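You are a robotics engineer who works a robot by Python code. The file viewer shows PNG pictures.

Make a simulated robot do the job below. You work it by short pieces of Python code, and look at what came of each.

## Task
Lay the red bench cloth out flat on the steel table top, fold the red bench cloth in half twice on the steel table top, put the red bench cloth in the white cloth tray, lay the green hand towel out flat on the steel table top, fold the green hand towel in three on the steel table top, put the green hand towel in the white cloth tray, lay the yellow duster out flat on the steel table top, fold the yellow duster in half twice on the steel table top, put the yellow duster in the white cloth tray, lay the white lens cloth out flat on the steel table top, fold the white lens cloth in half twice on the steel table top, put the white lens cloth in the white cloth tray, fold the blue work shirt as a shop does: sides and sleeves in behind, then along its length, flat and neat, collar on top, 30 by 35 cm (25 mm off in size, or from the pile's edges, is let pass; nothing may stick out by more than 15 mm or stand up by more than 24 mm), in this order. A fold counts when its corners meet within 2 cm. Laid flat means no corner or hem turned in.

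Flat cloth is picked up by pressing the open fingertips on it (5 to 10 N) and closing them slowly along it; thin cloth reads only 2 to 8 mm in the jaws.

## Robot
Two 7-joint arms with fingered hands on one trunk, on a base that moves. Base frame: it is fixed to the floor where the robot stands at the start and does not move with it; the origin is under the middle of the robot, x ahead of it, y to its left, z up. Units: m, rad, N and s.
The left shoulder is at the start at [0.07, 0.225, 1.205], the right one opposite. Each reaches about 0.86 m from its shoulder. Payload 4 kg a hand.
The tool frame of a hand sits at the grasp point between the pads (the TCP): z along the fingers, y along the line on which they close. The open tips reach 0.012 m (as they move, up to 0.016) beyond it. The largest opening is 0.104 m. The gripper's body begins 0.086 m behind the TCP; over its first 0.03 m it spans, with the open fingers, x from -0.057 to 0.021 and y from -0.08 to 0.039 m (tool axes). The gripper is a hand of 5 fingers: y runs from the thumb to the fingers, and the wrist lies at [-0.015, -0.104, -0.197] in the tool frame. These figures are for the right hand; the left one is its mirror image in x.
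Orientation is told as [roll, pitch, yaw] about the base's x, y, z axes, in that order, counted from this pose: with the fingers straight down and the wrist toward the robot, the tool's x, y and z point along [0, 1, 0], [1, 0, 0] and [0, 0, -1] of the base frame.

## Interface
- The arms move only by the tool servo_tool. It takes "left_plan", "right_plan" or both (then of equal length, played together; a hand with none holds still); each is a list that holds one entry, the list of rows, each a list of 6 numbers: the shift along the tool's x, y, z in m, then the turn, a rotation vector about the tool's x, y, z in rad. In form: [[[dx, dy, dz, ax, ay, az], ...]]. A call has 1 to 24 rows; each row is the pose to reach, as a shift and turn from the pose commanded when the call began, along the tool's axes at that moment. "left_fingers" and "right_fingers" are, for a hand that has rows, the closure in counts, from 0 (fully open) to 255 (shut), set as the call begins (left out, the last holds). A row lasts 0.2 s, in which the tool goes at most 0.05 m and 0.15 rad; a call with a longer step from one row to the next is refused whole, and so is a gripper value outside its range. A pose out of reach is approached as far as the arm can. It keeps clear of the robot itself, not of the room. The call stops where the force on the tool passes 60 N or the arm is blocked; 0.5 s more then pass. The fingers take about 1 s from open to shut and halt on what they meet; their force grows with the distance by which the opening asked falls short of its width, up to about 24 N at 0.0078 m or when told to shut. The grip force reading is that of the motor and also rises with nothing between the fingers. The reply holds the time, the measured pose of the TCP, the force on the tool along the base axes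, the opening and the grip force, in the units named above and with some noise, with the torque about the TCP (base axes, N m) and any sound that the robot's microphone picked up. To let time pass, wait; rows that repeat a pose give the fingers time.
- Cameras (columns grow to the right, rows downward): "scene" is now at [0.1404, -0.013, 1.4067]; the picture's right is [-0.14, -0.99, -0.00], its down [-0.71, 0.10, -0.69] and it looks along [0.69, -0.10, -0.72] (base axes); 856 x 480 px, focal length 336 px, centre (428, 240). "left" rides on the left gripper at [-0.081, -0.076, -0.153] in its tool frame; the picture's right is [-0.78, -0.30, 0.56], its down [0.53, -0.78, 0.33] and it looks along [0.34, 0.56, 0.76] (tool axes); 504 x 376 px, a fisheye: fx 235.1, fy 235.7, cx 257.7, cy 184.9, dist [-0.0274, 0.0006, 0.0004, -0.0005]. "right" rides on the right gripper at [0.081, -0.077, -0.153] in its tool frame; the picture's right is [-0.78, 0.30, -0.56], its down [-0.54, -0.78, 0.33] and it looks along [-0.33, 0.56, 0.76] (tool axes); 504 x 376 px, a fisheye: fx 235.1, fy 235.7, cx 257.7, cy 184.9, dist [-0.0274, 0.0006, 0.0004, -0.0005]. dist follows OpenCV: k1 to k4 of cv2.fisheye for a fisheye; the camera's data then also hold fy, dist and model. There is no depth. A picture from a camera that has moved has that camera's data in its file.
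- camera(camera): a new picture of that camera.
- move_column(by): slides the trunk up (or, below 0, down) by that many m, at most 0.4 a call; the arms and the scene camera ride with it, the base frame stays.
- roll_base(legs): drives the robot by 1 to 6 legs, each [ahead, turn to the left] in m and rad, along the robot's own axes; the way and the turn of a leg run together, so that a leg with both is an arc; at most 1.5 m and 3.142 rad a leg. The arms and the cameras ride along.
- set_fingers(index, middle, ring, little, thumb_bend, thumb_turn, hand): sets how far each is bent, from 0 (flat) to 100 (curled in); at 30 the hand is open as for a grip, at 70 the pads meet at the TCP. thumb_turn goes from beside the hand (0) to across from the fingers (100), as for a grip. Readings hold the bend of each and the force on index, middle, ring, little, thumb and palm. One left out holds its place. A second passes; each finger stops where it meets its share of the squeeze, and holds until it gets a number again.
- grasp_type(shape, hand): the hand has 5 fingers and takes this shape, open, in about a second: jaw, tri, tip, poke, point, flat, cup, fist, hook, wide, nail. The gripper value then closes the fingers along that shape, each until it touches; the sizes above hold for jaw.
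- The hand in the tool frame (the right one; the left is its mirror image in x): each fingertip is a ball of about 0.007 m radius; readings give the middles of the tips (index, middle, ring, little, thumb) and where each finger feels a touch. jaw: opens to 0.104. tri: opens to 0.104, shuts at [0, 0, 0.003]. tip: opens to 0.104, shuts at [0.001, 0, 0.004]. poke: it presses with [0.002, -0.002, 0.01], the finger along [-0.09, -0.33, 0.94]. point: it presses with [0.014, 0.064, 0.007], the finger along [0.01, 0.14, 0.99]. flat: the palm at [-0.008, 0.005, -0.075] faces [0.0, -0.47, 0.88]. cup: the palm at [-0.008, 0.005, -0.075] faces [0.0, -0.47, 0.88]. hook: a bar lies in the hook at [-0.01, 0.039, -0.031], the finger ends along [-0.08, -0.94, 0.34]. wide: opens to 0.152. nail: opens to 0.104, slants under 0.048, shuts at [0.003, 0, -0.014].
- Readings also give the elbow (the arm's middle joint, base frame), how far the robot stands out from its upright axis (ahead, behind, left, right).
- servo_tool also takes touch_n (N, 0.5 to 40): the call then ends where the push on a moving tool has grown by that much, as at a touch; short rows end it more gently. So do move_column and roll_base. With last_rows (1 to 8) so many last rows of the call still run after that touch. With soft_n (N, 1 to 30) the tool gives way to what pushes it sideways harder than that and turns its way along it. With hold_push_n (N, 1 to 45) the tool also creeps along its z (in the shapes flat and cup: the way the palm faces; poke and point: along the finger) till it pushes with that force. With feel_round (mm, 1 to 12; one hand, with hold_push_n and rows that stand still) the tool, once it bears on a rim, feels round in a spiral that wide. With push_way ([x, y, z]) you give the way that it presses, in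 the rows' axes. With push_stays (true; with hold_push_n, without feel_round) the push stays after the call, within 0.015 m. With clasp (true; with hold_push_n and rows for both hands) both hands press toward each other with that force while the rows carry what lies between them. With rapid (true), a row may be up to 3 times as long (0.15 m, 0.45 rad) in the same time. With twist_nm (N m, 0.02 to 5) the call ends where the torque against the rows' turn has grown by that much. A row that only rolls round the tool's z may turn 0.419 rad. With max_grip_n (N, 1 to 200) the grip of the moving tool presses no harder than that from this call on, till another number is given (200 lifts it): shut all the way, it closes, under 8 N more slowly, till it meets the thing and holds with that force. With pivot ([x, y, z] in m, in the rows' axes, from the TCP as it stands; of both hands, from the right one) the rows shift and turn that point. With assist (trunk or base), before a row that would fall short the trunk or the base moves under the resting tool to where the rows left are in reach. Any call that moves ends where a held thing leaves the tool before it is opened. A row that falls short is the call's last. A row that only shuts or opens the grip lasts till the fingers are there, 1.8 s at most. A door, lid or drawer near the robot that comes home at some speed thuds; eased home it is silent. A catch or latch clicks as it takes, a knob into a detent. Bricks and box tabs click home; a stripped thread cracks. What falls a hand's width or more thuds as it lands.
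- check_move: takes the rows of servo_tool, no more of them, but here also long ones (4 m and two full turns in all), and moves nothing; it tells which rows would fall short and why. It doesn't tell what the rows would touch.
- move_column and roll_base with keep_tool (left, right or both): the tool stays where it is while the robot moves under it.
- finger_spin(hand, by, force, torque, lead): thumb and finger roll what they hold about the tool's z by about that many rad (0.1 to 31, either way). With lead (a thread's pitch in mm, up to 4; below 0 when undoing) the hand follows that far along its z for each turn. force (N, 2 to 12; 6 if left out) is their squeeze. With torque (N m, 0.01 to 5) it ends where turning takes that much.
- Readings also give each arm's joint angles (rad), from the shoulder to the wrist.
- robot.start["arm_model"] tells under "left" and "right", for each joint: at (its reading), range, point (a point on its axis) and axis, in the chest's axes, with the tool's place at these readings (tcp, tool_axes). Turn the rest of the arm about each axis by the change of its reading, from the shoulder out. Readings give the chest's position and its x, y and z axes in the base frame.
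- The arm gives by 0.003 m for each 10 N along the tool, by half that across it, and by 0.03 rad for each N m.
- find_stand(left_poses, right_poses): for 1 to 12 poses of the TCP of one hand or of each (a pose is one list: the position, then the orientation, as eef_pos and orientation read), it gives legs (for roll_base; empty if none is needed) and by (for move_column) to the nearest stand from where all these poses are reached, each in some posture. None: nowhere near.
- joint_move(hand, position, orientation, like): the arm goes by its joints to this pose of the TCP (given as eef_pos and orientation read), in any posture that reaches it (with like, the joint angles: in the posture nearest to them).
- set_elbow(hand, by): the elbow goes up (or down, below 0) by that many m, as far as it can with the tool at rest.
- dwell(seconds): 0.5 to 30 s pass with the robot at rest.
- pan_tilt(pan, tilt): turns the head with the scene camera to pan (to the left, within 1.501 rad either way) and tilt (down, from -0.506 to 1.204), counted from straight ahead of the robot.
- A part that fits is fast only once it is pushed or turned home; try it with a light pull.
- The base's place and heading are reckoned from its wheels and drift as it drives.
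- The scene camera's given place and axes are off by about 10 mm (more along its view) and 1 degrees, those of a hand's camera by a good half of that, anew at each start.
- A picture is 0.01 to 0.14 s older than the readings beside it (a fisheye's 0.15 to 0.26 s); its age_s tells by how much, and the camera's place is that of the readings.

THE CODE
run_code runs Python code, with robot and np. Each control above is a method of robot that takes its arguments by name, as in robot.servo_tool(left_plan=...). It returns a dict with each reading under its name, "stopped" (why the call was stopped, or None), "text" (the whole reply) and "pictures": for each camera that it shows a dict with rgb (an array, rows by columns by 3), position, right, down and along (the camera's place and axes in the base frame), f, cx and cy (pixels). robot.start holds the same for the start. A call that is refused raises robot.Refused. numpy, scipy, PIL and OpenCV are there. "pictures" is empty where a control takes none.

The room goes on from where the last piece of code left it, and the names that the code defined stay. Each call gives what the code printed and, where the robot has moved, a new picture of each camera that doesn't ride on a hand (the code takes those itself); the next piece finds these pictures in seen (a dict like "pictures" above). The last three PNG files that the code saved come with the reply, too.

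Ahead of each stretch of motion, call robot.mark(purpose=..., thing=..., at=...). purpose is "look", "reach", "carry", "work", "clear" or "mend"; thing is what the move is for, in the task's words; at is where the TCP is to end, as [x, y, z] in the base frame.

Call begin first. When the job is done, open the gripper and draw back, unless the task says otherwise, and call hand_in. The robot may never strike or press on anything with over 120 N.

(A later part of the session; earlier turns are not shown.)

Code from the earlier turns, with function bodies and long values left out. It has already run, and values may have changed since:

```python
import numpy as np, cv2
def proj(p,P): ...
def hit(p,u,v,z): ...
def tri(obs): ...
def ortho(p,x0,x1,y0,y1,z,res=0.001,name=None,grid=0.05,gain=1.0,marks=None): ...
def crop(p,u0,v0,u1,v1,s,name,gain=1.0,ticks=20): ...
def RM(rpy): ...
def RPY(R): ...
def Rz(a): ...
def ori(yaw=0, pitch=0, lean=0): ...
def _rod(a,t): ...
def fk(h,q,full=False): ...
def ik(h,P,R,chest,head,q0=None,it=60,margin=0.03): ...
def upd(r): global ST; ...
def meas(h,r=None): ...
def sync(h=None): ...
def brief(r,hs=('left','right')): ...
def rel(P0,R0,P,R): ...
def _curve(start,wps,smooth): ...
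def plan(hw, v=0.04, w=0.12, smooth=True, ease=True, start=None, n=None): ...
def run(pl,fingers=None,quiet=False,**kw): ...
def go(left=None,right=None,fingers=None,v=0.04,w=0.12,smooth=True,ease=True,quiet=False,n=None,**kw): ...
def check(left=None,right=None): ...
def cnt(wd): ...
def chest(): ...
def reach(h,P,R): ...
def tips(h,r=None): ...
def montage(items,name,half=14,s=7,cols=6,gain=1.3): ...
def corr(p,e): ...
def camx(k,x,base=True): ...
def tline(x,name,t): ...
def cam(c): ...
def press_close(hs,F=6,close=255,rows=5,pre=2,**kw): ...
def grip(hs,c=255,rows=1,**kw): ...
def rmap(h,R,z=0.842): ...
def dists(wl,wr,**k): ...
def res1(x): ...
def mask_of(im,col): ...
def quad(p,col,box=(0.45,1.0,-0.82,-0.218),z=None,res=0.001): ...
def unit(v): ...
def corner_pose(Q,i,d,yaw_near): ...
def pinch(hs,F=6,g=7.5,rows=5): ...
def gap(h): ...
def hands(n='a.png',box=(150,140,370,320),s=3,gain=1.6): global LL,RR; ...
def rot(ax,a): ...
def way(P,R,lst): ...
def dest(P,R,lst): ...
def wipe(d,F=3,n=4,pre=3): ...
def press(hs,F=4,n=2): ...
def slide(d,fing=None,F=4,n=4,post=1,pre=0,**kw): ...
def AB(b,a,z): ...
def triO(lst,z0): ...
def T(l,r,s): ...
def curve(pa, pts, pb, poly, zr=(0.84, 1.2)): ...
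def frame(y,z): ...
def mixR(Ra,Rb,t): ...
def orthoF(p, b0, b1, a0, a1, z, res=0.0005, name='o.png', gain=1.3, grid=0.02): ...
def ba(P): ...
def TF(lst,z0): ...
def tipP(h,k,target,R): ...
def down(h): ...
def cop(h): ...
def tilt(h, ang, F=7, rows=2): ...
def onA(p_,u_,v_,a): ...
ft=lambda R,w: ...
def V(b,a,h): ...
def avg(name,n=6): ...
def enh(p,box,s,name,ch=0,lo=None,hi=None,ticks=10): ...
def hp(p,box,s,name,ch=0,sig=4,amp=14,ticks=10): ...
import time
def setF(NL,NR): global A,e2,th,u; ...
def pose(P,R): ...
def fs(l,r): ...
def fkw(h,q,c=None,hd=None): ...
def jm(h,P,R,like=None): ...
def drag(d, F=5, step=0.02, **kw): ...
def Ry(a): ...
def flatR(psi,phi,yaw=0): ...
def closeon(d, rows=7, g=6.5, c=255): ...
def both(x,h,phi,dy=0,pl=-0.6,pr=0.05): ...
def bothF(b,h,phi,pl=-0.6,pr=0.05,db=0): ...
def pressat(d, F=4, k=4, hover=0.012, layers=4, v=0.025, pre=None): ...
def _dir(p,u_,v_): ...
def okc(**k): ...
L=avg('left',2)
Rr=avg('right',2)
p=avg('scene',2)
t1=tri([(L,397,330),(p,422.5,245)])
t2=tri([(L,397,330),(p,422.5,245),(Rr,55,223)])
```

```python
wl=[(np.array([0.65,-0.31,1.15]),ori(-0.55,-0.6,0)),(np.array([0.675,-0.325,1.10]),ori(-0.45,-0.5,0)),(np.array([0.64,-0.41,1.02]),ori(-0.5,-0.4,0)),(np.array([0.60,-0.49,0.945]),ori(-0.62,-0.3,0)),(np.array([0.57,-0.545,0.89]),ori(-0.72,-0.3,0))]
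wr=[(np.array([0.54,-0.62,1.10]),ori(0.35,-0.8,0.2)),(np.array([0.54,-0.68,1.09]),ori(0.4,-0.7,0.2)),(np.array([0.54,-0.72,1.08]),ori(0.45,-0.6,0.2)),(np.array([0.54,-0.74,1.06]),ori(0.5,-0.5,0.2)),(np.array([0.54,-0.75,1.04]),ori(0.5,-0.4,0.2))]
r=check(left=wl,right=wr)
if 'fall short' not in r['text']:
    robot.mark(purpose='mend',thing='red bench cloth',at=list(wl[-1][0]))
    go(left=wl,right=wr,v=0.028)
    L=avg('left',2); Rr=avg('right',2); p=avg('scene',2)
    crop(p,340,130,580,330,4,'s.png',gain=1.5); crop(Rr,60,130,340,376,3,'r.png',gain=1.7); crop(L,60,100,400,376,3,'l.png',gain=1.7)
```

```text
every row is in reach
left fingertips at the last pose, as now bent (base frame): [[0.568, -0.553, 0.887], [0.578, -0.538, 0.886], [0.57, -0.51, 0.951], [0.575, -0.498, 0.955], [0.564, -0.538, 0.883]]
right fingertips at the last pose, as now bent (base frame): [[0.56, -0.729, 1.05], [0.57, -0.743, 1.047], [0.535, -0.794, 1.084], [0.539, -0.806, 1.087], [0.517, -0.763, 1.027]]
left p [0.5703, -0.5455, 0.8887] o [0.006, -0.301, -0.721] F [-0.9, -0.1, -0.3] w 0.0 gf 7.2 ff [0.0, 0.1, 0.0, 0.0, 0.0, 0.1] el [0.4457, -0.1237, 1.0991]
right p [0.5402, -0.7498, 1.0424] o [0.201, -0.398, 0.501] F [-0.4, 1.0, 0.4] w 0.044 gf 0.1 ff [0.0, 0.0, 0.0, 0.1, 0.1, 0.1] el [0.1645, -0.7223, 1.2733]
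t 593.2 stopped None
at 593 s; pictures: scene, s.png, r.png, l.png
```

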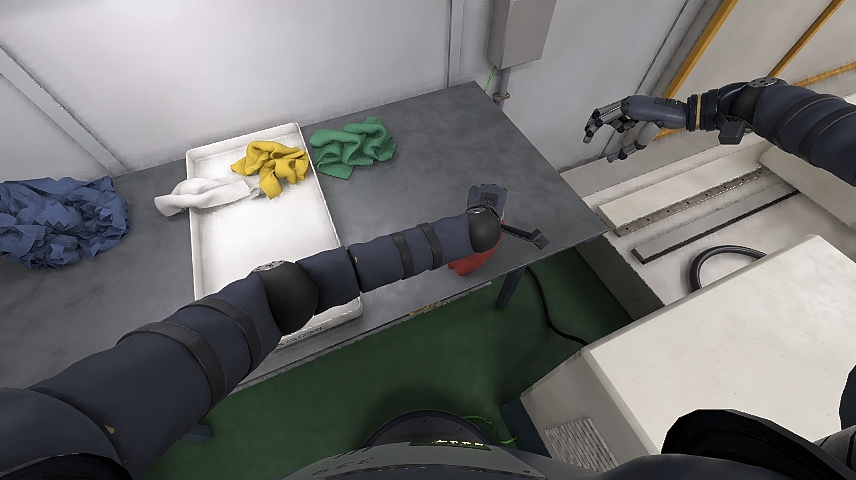

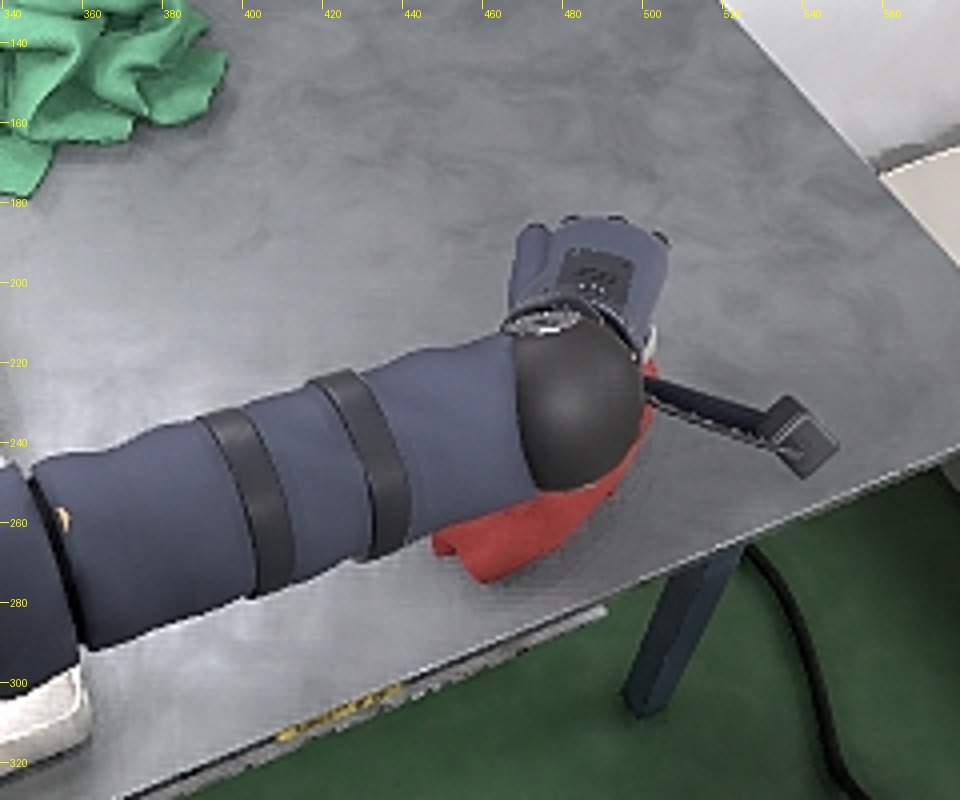

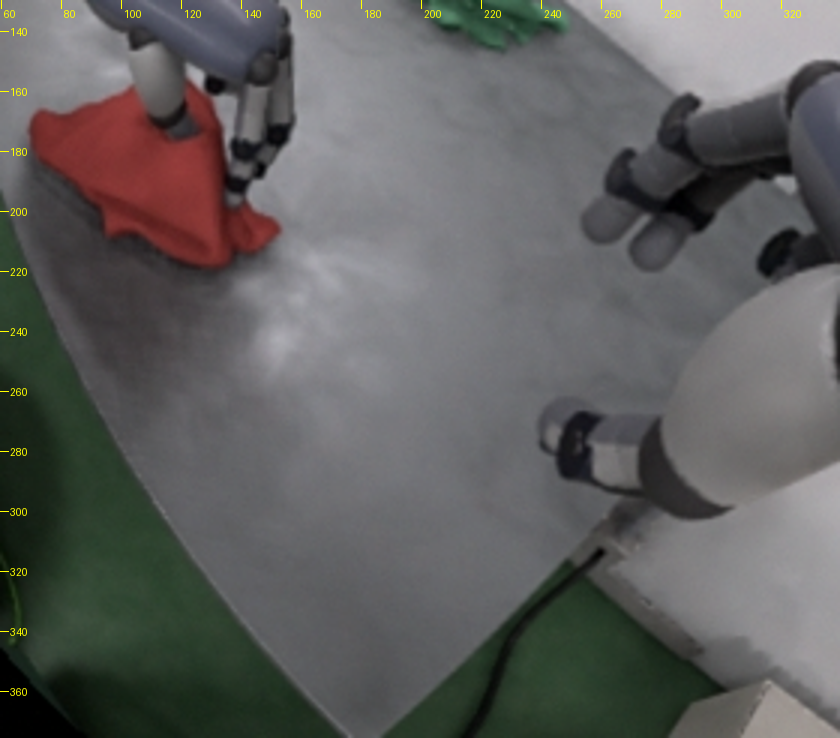

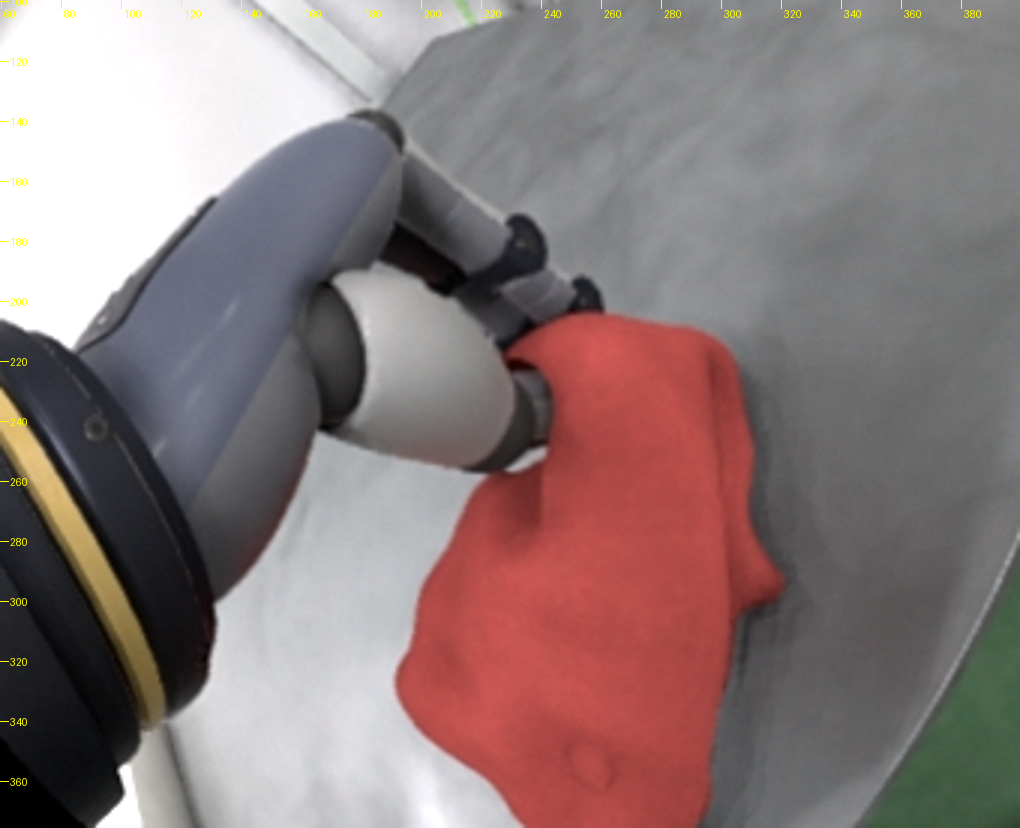

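```python
RK=frame([0.99,-0.1,0],[0.1,0.94,0.3]); K2e=np.array([0.526,-0.33,1.04]); Rq=meas('right')[1]
wl=[(np.array([0.57,-0.48,1.0]),ori(-0.75,-0.4,0)),(np.array([0.585,-0.39,1.13]),ori(-0.8,-0.6,0)),(np.array([0.60,-0.32,1.22]),ori(-0.8,-0.7,0))]
wr=[(np.array([0.54,-0.70,1.05]),mixR(Rq,RK,0.25)),(np.array([0.53,-0.59,1.04]),mixR(Rq,RK,0.65)),(K2e-0.11*RK[:,2]+np.array([0,0,0.01]),RK)]
r=check(left=wl,right=wr)
if 'fall short' not in r['text']:
    go(left=wl,right=wr,v=0.03,fingers={'right':cnt(0.045)}); time.sleep(2)
    L=avg('left',2); Rr=avg('right',2); p=avg('scene',2)
    crop(p,300,90,540,290,4,'s.png',gain=1.5); crop(Rr,60,40,380,376,3,'r.png',gain=1.9); crop(L,180,140,480,376,3,'l.png',gain=1.7)
```

```text
every row is in reach
left fingertips at the last pose, as now bent (base frame): [[0.596, -0.329, 1.22], [0.608, -0.316, 1.218], [0.585, -0.27, 1.268], [0.591, -0.258, 1.27], [0.595, -0.315, 1.211]]
right fingertips at the last pose, as now bent (base frame): [[0.544, -0.437, 1.027], [0.546, -0.431, 1.01], [0.503, -0.48, 0.977], [0.502, -0.482, 0.963], [0.485, -0.429, 1.018]]
left p [0.5983, -0.3209, 1.2196] o [0.007, -0.702, -0.807] F [-0.2, 0.9, -0.7] w 0.0 gf 6.9 ff [0.1, 0.0, 0.0, 0.0, 0.0, 0.0] el [0.531, 0.1256, 1.2081]
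right p [0.5165, -0.4348, 1.0176] o [1.876, -0.003, -0.101] F [0.1, 0.1, -0.4] w 0.044 gf 0.0 ff [0.0, 0.1, 0.0, 0.0, 0.0, 0.1] el [0.1617, -0.6731, 1.1431]
t 597.3 stopped None
at 599 s; pictures: scene, s.png, r.png, l.png
```

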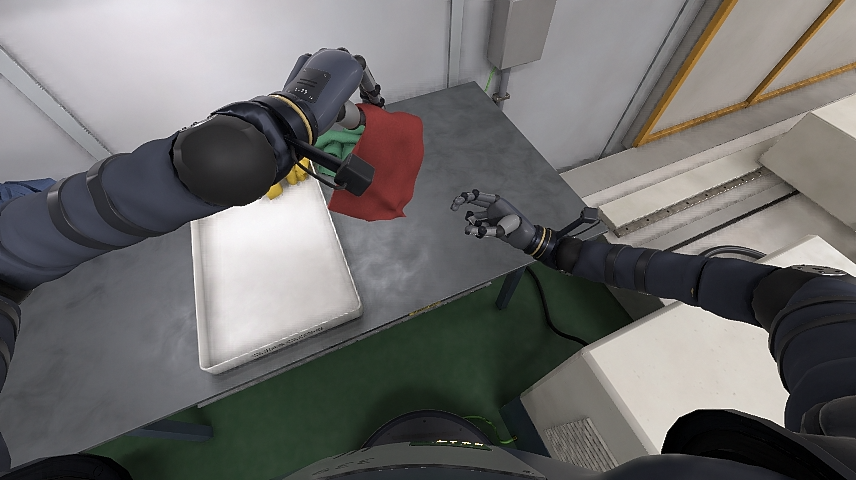

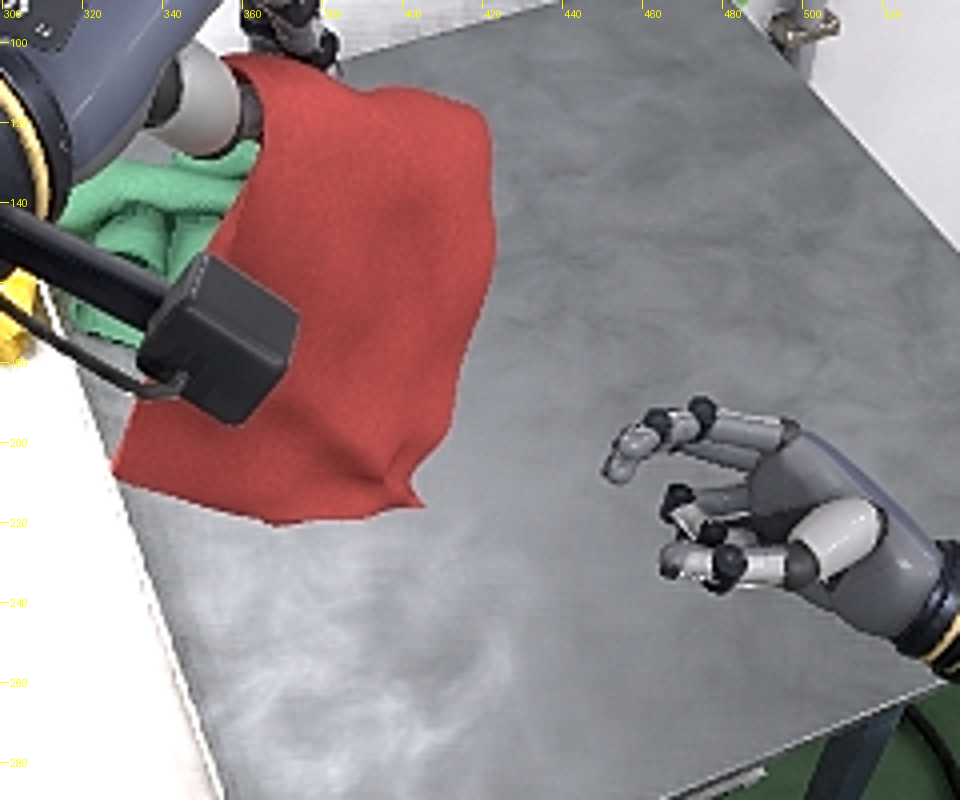

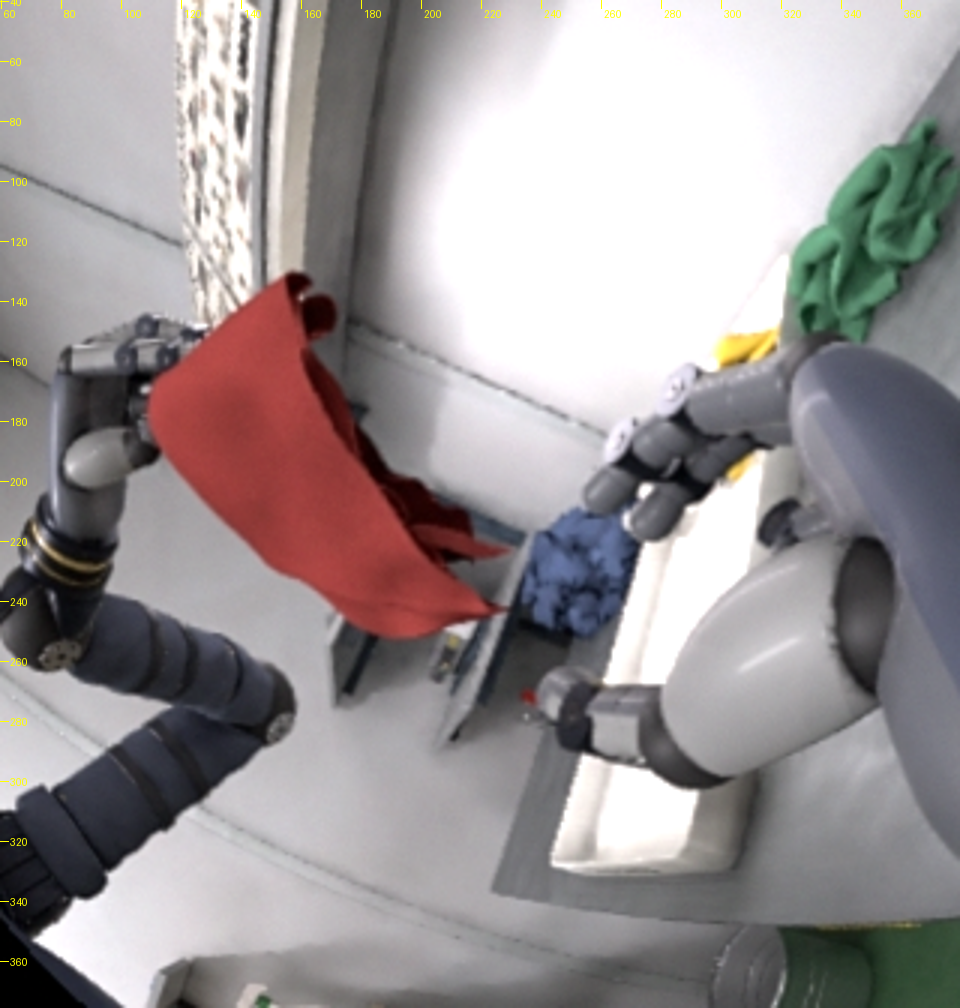

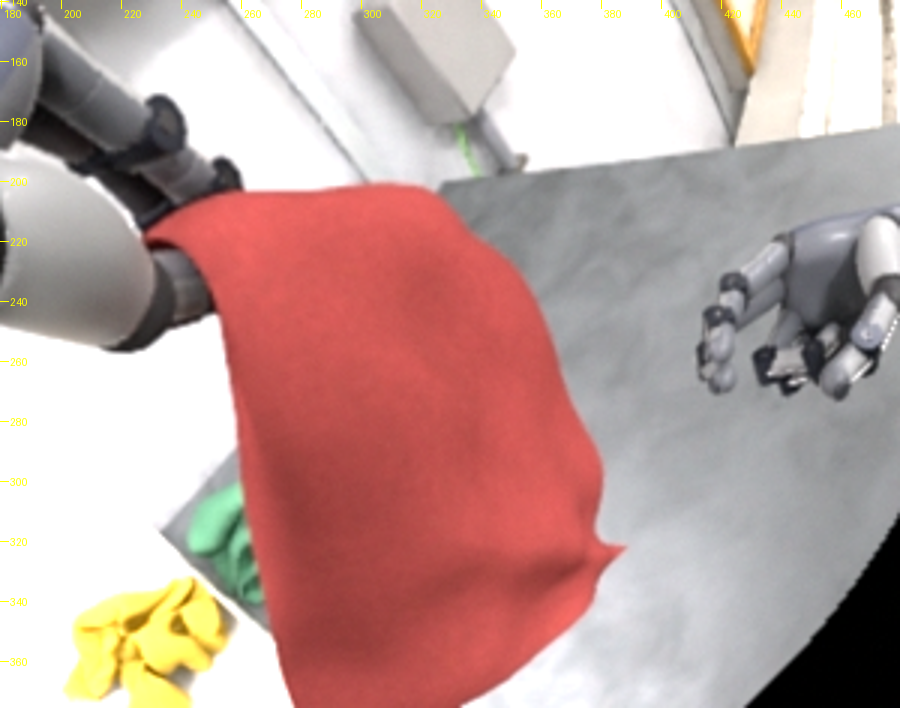

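```python
crop(Rr,140,120,260,270,8,'r.png',gain=2.6)
K2,res=tri([(L,388.5,322),(p,405.5,216.5),(Rr,228,242.5)]); print(K2,res)
print('end edge',curve(Rr,[(216,236),(205,226),(196,215),(180,190)],p,[(405.5,216.5),(402,210),(412,198),(416,178),(423,155)]))
print('spine',curve(Rr,[(215,246),(200,252),(188,252)],p,[(405.5,216.5),(398,216),(390,219),(370,221),(350,216)]))
print('third',tri([(p,327.5,208),(Rr,229,223)]))
```

```text
[ 0.5443 -0.3358  1.0364] [0.0023, 0.0019, 0.0007]
end edge [[ 0.549 -0.332  1.053  0.   ]
 [ 0.549 -0.345  1.07   0.   ]
 [ 0.552 -0.355  1.084  0.   ]
 [ 0.565 -0.37   1.112  0.   ]]
spine [[ 0.543 -0.313  1.049  0.   ]
 [ 0.539 -0.279  1.065  0.   ]
 [ 0.522 -0.309  1.078  0.   ]]
third (array([ 0.6293, -0.2193,  1.0361]), [0.0064, 0.0064])
at 599 s; pictures: r.png
```

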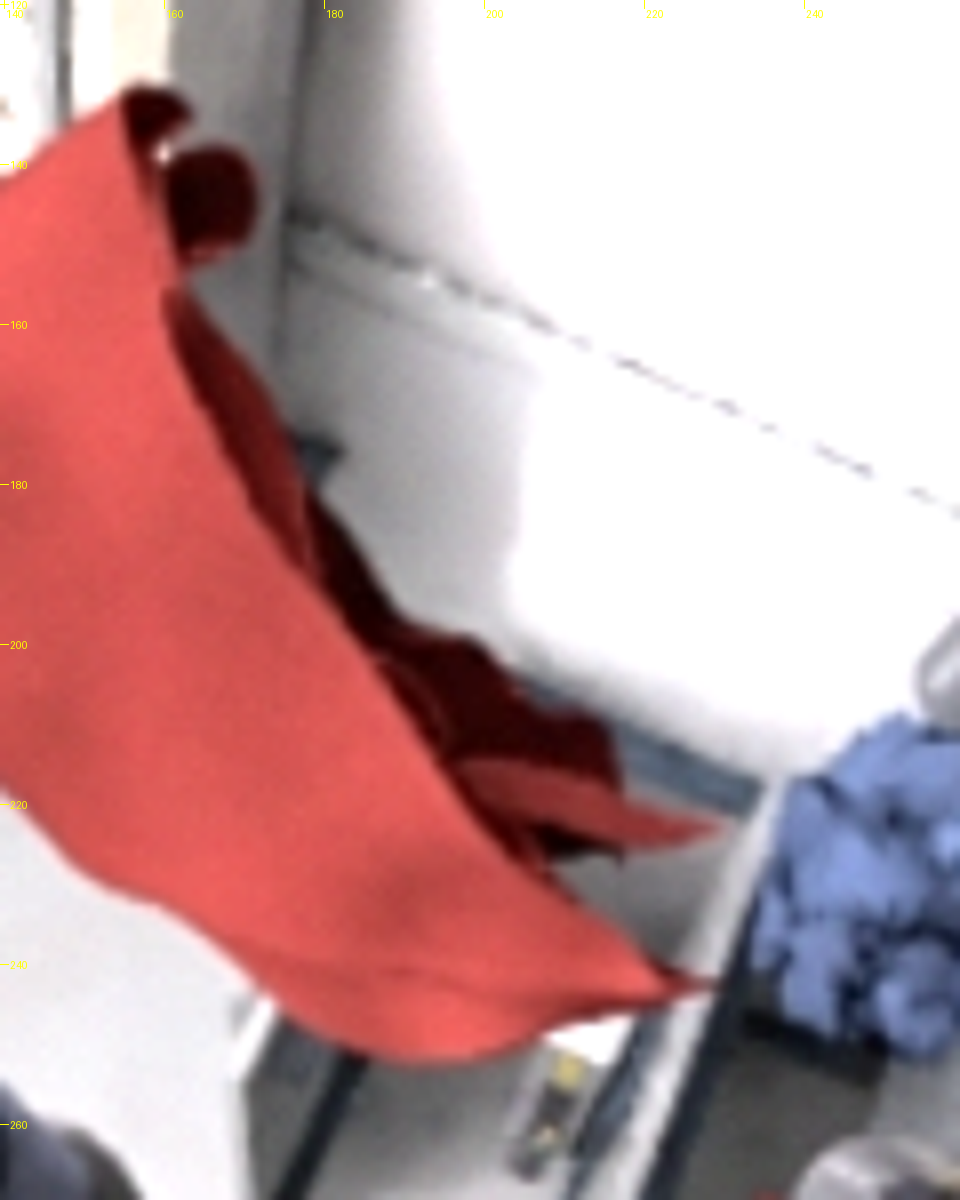

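```python
G=np.array([0.546,-0.329,1.054]); tR=G-0.004*RK[:,2]
robot.mark(purpose='reach',thing='red bench cloth',at=list(tR))
Rr0=Rr
go(right=[(tR-0.06*RK[:,2],RK),(tR-0.035*RK[:,2],RK)],v=0.025,fingers={'right':cnt(0.032)})
L=avg('left',2); Rr=avg('right',2); p=avg('scene',2)
crop(Rr,140,110,330,300,5,'r.png',gain=2.4); crop(L,320,240,440,376,6,'l.png',gain=1.7)
```

```text
right p [0.541, -0.3655, 1.0434] o [1.874, -0.003, -0.101] F [-0.1, 0.0, 0.6] w 0.0327 gf 0.2 ff [0.0, 0.1, 0.0, 0.1, 0.1, 0.0] el [0.1848, -0.6588, 1.1319]
t 601.0 stopped None
at 601 s; pictures: scene, r.png, l.png
```

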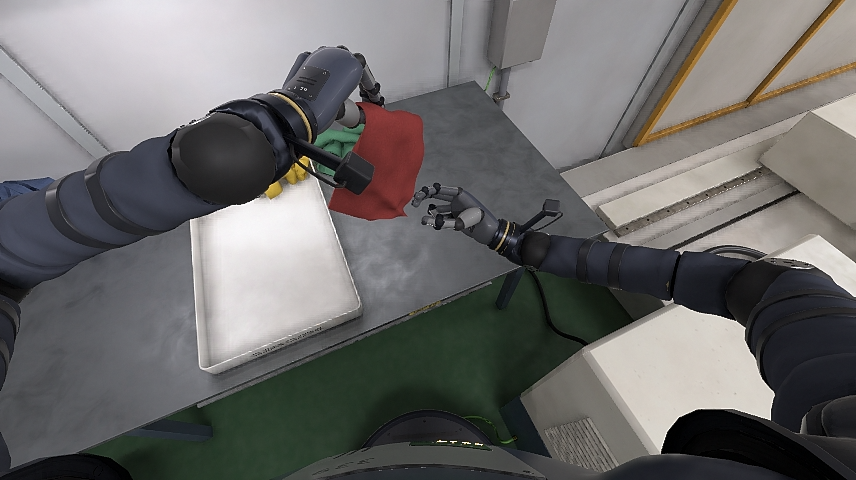

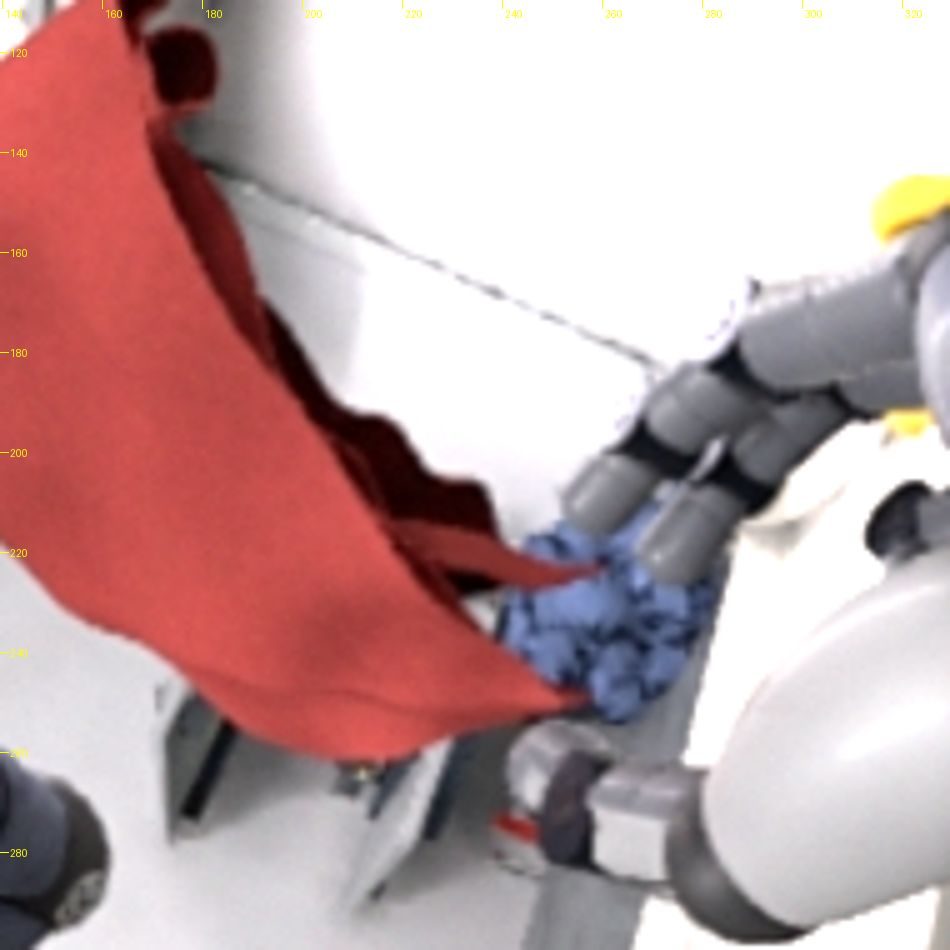

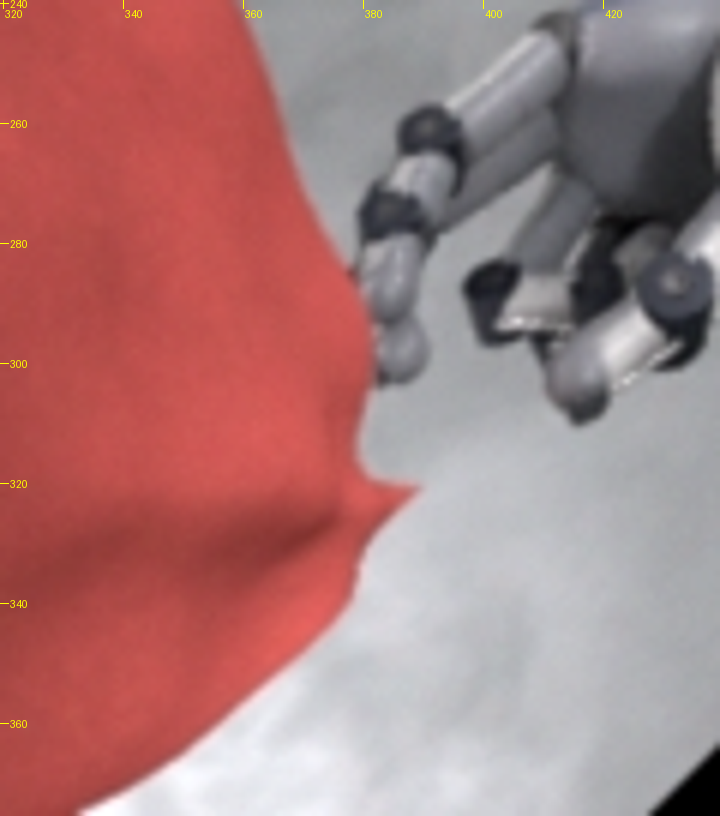

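```python
Ka=tri([(Rr0,228,242.5),(Rr,258,249.5)]); Kb=tri([(Rr0,229.5,223),(Rr,261,223)]); print(Ka,Kb,tri([(L,390,321),(Rr,258,249.5)]))
print('b base',tri([(Rr0,196,215),(Rr,216,214)]))
print(proj(L,Kb[0][None]),proj(p,Kb[0][None]))
Pq,Rq=meas('right'); print((Ka[0]-Pq)@Rq,(Kb[0]-Pq)@Rq)
```

```text
(array([ 0.5482, -0.326 ,  1.0356]), [0.0011, 0.0011]) (array([ 0.5676, -0.341 ,  1.0436]), [0.0006, 0.0006]) (array([ 0.5408, -0.3374,  1.0376]), [0.0008, 0.0008])
b base (array([ 0.5628, -0.3321,  1.0865]), [0.0011, 0.0011])
[[371.2416 310.8893]] [[403.4919 203.4783]]
[-0.0194  0.0032  0.0358] [-0.008   0.024   0.0258]
at 601 s; pictures: none, as the robot has not moved
```

```python
G=np.array([0.555,-0.331,1.059]); tR=G-0.004*RK[:,2]
go(right=[(tR-0.035*RK[:,2],RK),(tR,RK)],v=0.012,fingers={'right':cnt(0.052)})
hands('h0.png',box=(170,150,440,376),s=3)
closeon({'right':[tR]},rows=10,g=6.5)
hands('h.png',box=(170,150,440,376),s=3)
```

```text
right p [0.5538, -0.3349, 1.0592] o [1.874, -0.003, -0.101] F [-0.1, 0.2, -0.3] w 0.0507 gf 0.1 ff [0.0, 0.0, 0.0, 0.0, 0.0, 0.1] el [0.1926, -0.6535, 1.1261]
t 602.7 stopped None 
right p [0.5539, -0.335, 1.0593] o [1.874, -0.003, -0.101] F [0.1, 0.9, 0.2] w 0.0 gf 6.9 ff [0.0, 0.0, 0.0, 0.1, 0.0, 0.0] el [0.1926, -0.6535, 1.1261]
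t 605.8 stopped None 
right gap [0.0193, 0.0192]
at 606 s; pictures: scene, h0.png, h.png
```

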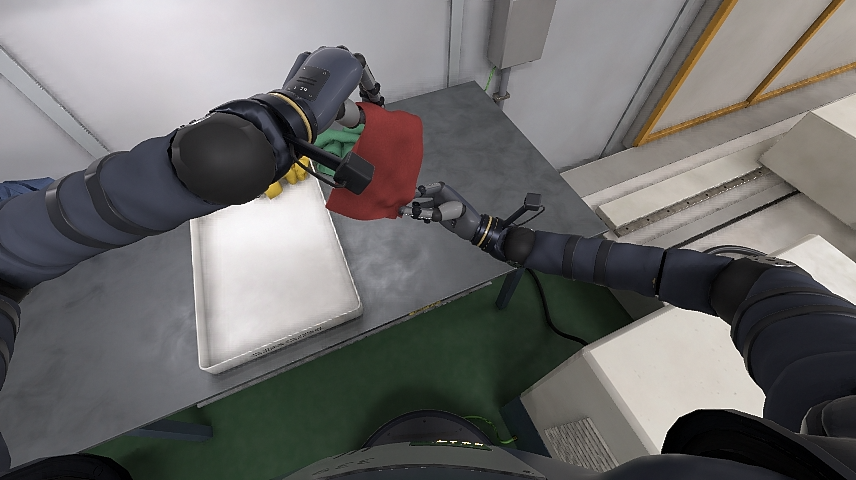

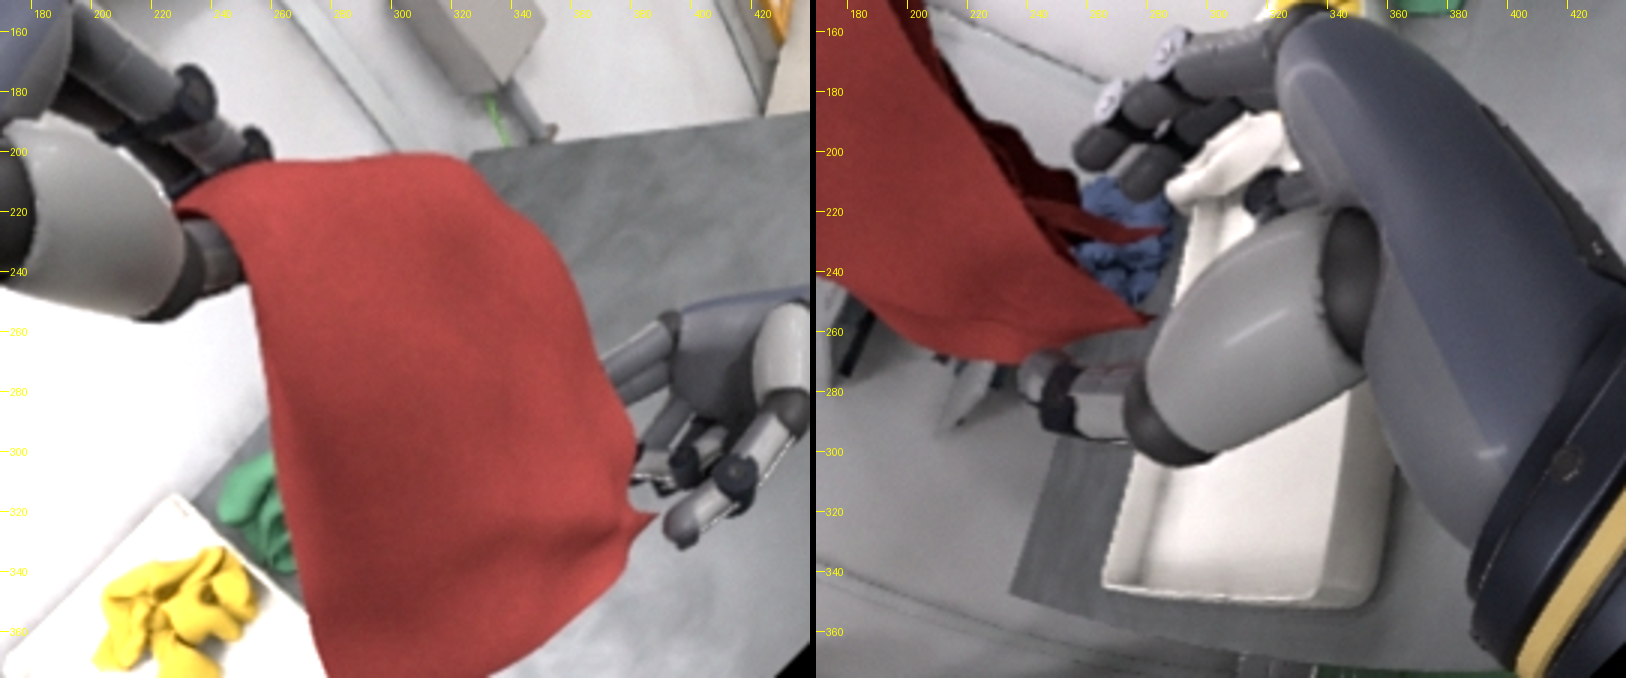

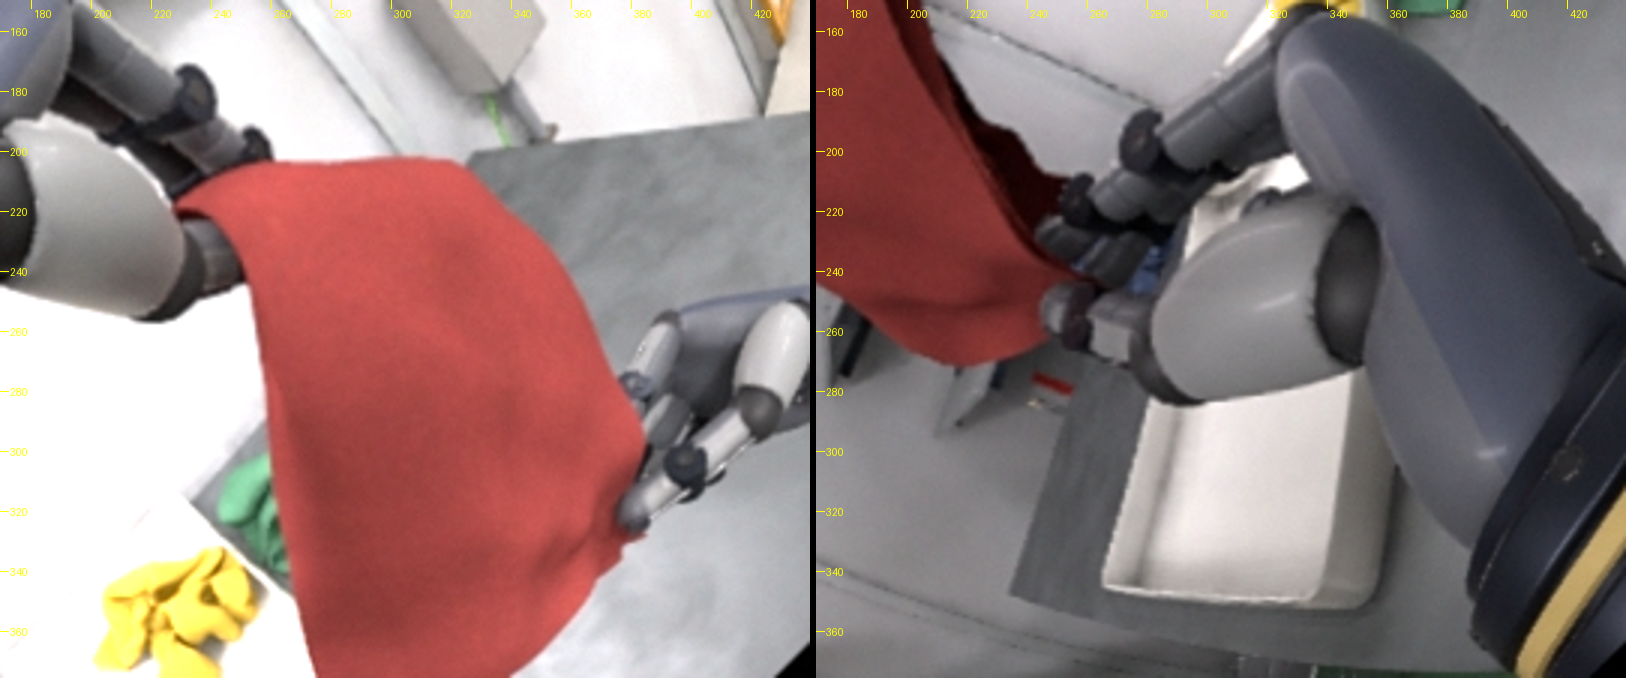

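```python
def Rx(a): return rot(np.array([1.,0,0]),a)
Pl,Rl=meas('left'); Pq,Rq=meas('right')
RRh=ori(0.15,-0.35,0.0)
wr=[(np.array([0.56,-0.41,1.10]),mixR(Rq,RRh,0.35)),(np.array([0.57,-0.46,1.16]),mixR(Rq,RRh,0.7)),(np.array([0.58,-0.47,1.20]),RRh)]
wl=[(np.array([0.60,-0.30,1.20]),Rx(-0.25)@Rl),(np.array([0.605,-0.295,1.16]),Rx(-0.5)@Rl),(np.array([0.61,-0.31,1.12]),Rx(-0.7)@Rl)]
print(dists(wl,wr),RPY(wl[-1][1]))
if okc(left=wl,right=wr):
    robot.mark(purpose='mend',thing='red bench cloth',at=list(wr[-1][0]))
    go(left=wl,right=wr,v=0.025); print(gap('right'))
    L=avg('left',2); Rr=avg('right',2); p=avg('scene',2)
    crop(p,300,70,540,290,4,'s.png',gain=1.5); crop(Rr,20,80,340,376,3,'r.png',gain=1.9); crop(L,150,60,480,376,3,'l.png',gain=1.7)
else: check(left=wl,right=wr)
```

```text
[0.165 0.162 0.158 0.156 0.155 0.154 0.154 0.154 0.156 0.16  0.164 0.168
 0.171 0.174 0.176 0.179 0.181 0.181] [-0.9971 -1.0144 -0.0109]
left p [0.6093, -0.3092, 1.1195] o [-1.005, -1.014, 0.001] F [0.0, -1.6, 0.4] w 0.0 gf 6.9 ff [0.0, 0.0, 0.0, 0.0, 0.0, 0.1] el [0.3614, 0.1521, 1.0479]
right p [0.5794, -0.4714, 1.1989] o [0.007, -0.345, 0.144] F [0.1, 1.5, -0.9] w 0.0 gf 6.6 ff [0.0, 0.1, 0.0, 0.0, 0.0, 0.0] el [0.1966, -0.6417, 1.5227]
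t 610.5 stopped None 
[0.0178, 0.0184]
at 611 s; pictures: scene, s.png, r.png, l.png
```

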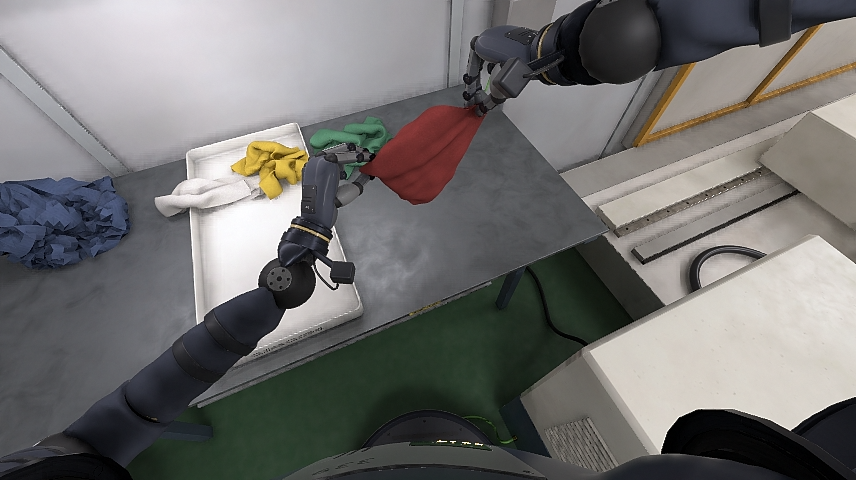

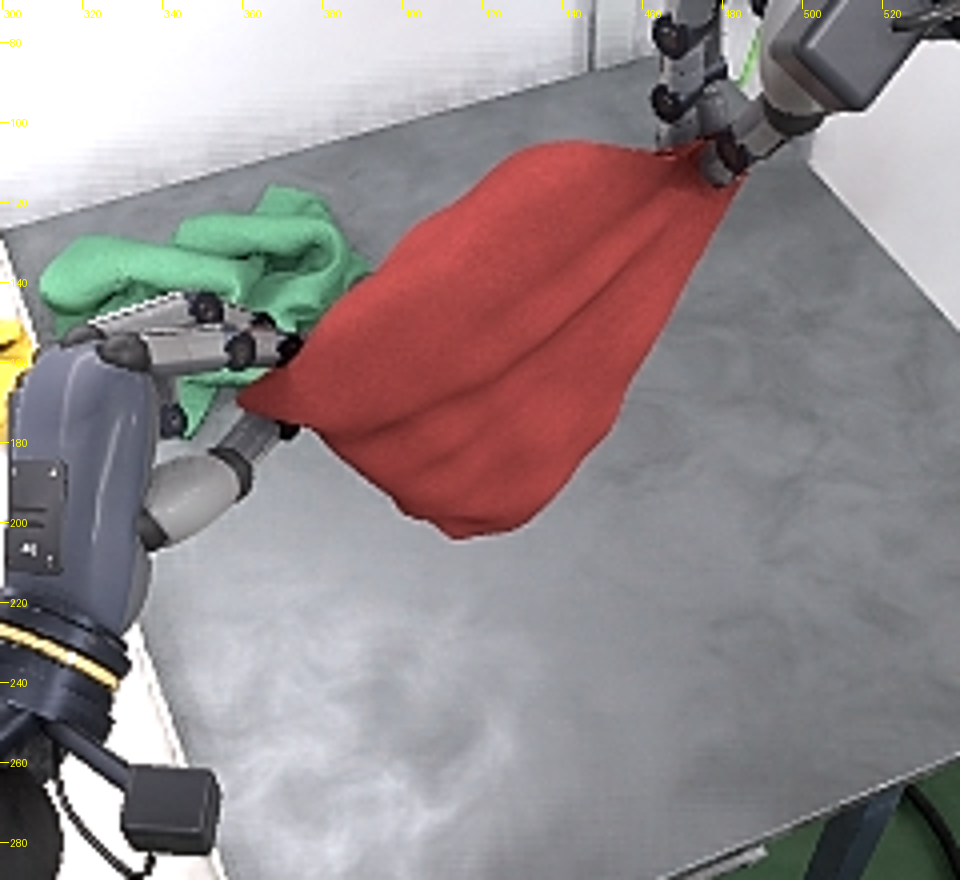

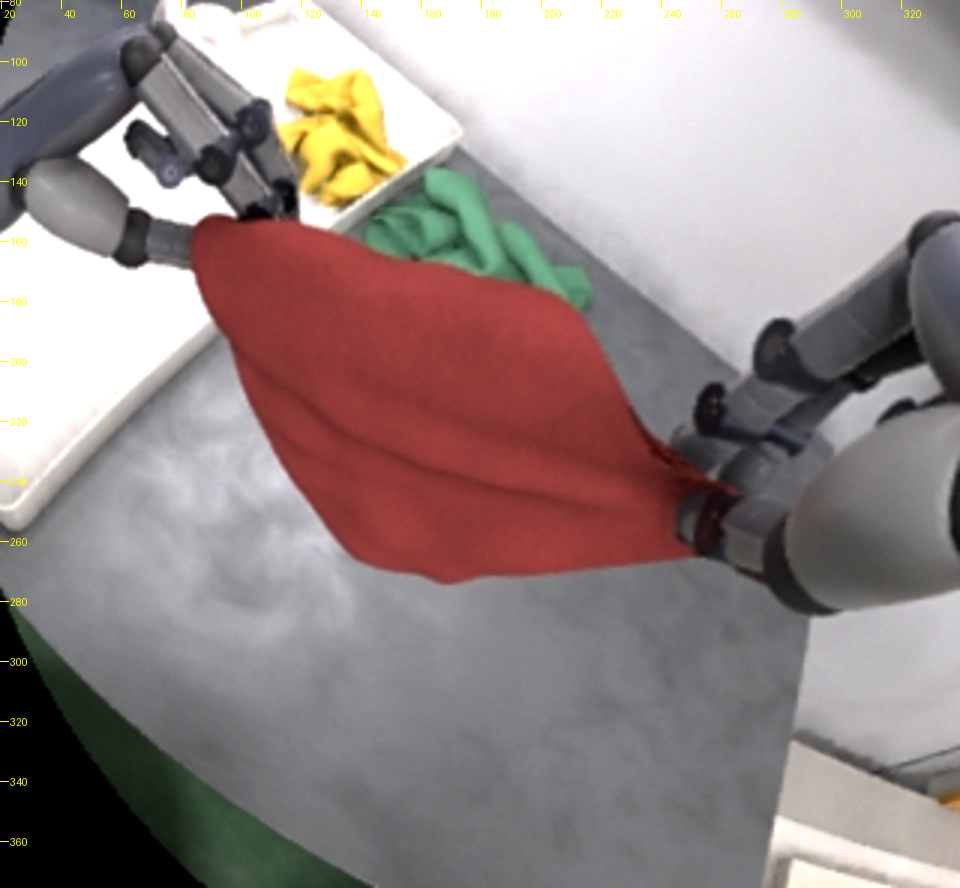

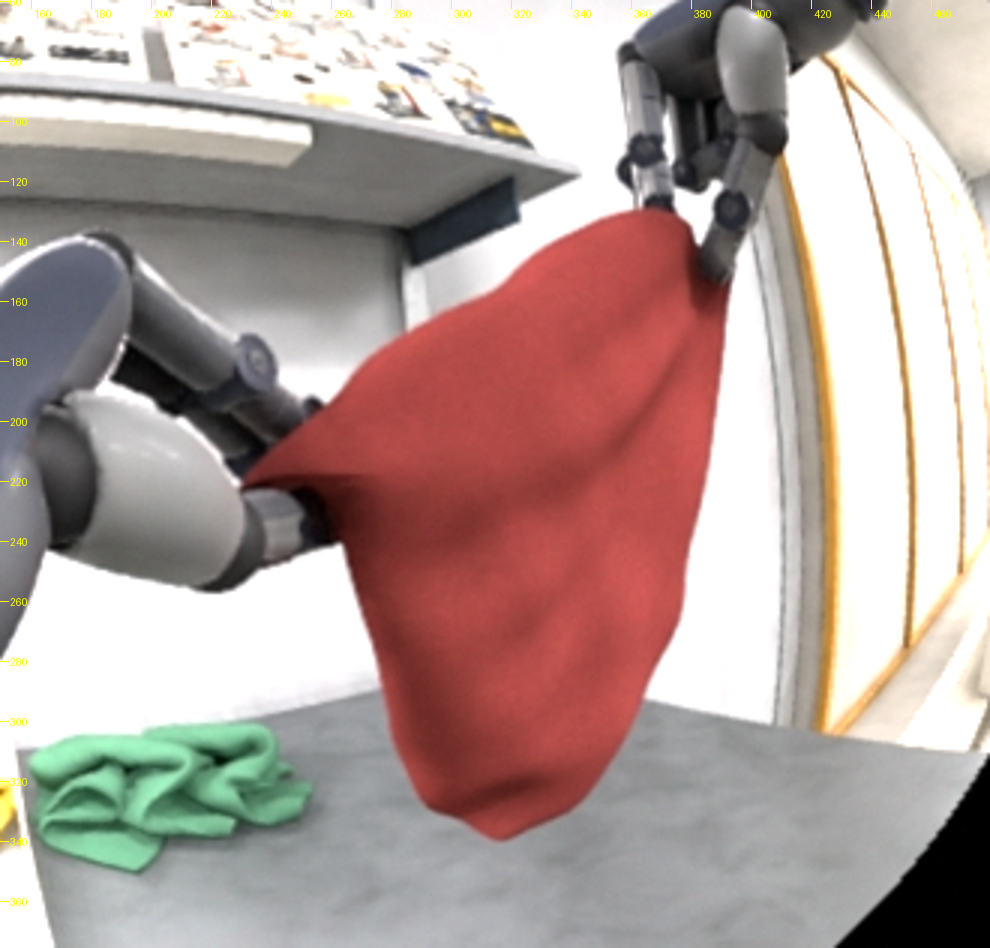

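```python
Pl,Rl=meas('left'); Pq,Rq=meas('right')
grip(['left'],cnt(0.045),rows=3)
RLk=frame([0.9,0.25,0.3],[0.3,-0.93,-0.2])
wl=[(Pl-0.04*Rl[:,2],Rl),(np.array([0.60,-0.25,1.09]),RLk)]
wr=[(Pq,Rq),(np.array([0.58,-0.44,1.19]),ori(0.6,-0.35,0))]
if okc(left=wl,right=wr): go(left=wl,right=wr,v=0.02)
else: check(left=wl,right=wr)
time.sleep(2); print(gap('right'))
L=avg('left',2); Rr=avg('right',2); p=avg('scene',2)
crop(p,340,70,540,290,4,'s.png',gain=1.5); crop(Rr,100,130,340,376,4,'r.png',gain=1.9); crop(L,180,40,440,340,3,'l.png',gain=1.7)
```

```text
left p [0.6093, -0.3087, 1.1195] o [-1.005, -1.014, -0.002] F [0.3, -0.7, -0.2] w 0.0458 gf 0.0 ff [0.0, 0.1, 0.0, 0.0, 0.0, 0.0] el [0.364, 0.1535, 1.0466]
t 612.6 stopped None 
left p [0.6008, -0.2479, 1.09] o [-1.363, -0.303, 0.252] F [-0.4, -0.6, -0.6] w 0.0458 gf 0.1 ff [0.1, 0.1, 0.1, 0.0, 0.0, 0.1] el [0.3193, 0.1947, 1.0545]
right p [0.5808, -0.4414, 1.1901] o [0.006, -0.35, 0.596] F [-0.6, -0.2, -0.2] w 0.0 gf 6.3 ff [0.0, 0.1, 0.1, 0.0, 0.1, 0.0] el [0.2069, -0.6562, 1.4991]
t 615.9 stopped None 
[0.0172, 0.0185]
at 618 s; pictures: scene, s.png, r.png, l.png
```

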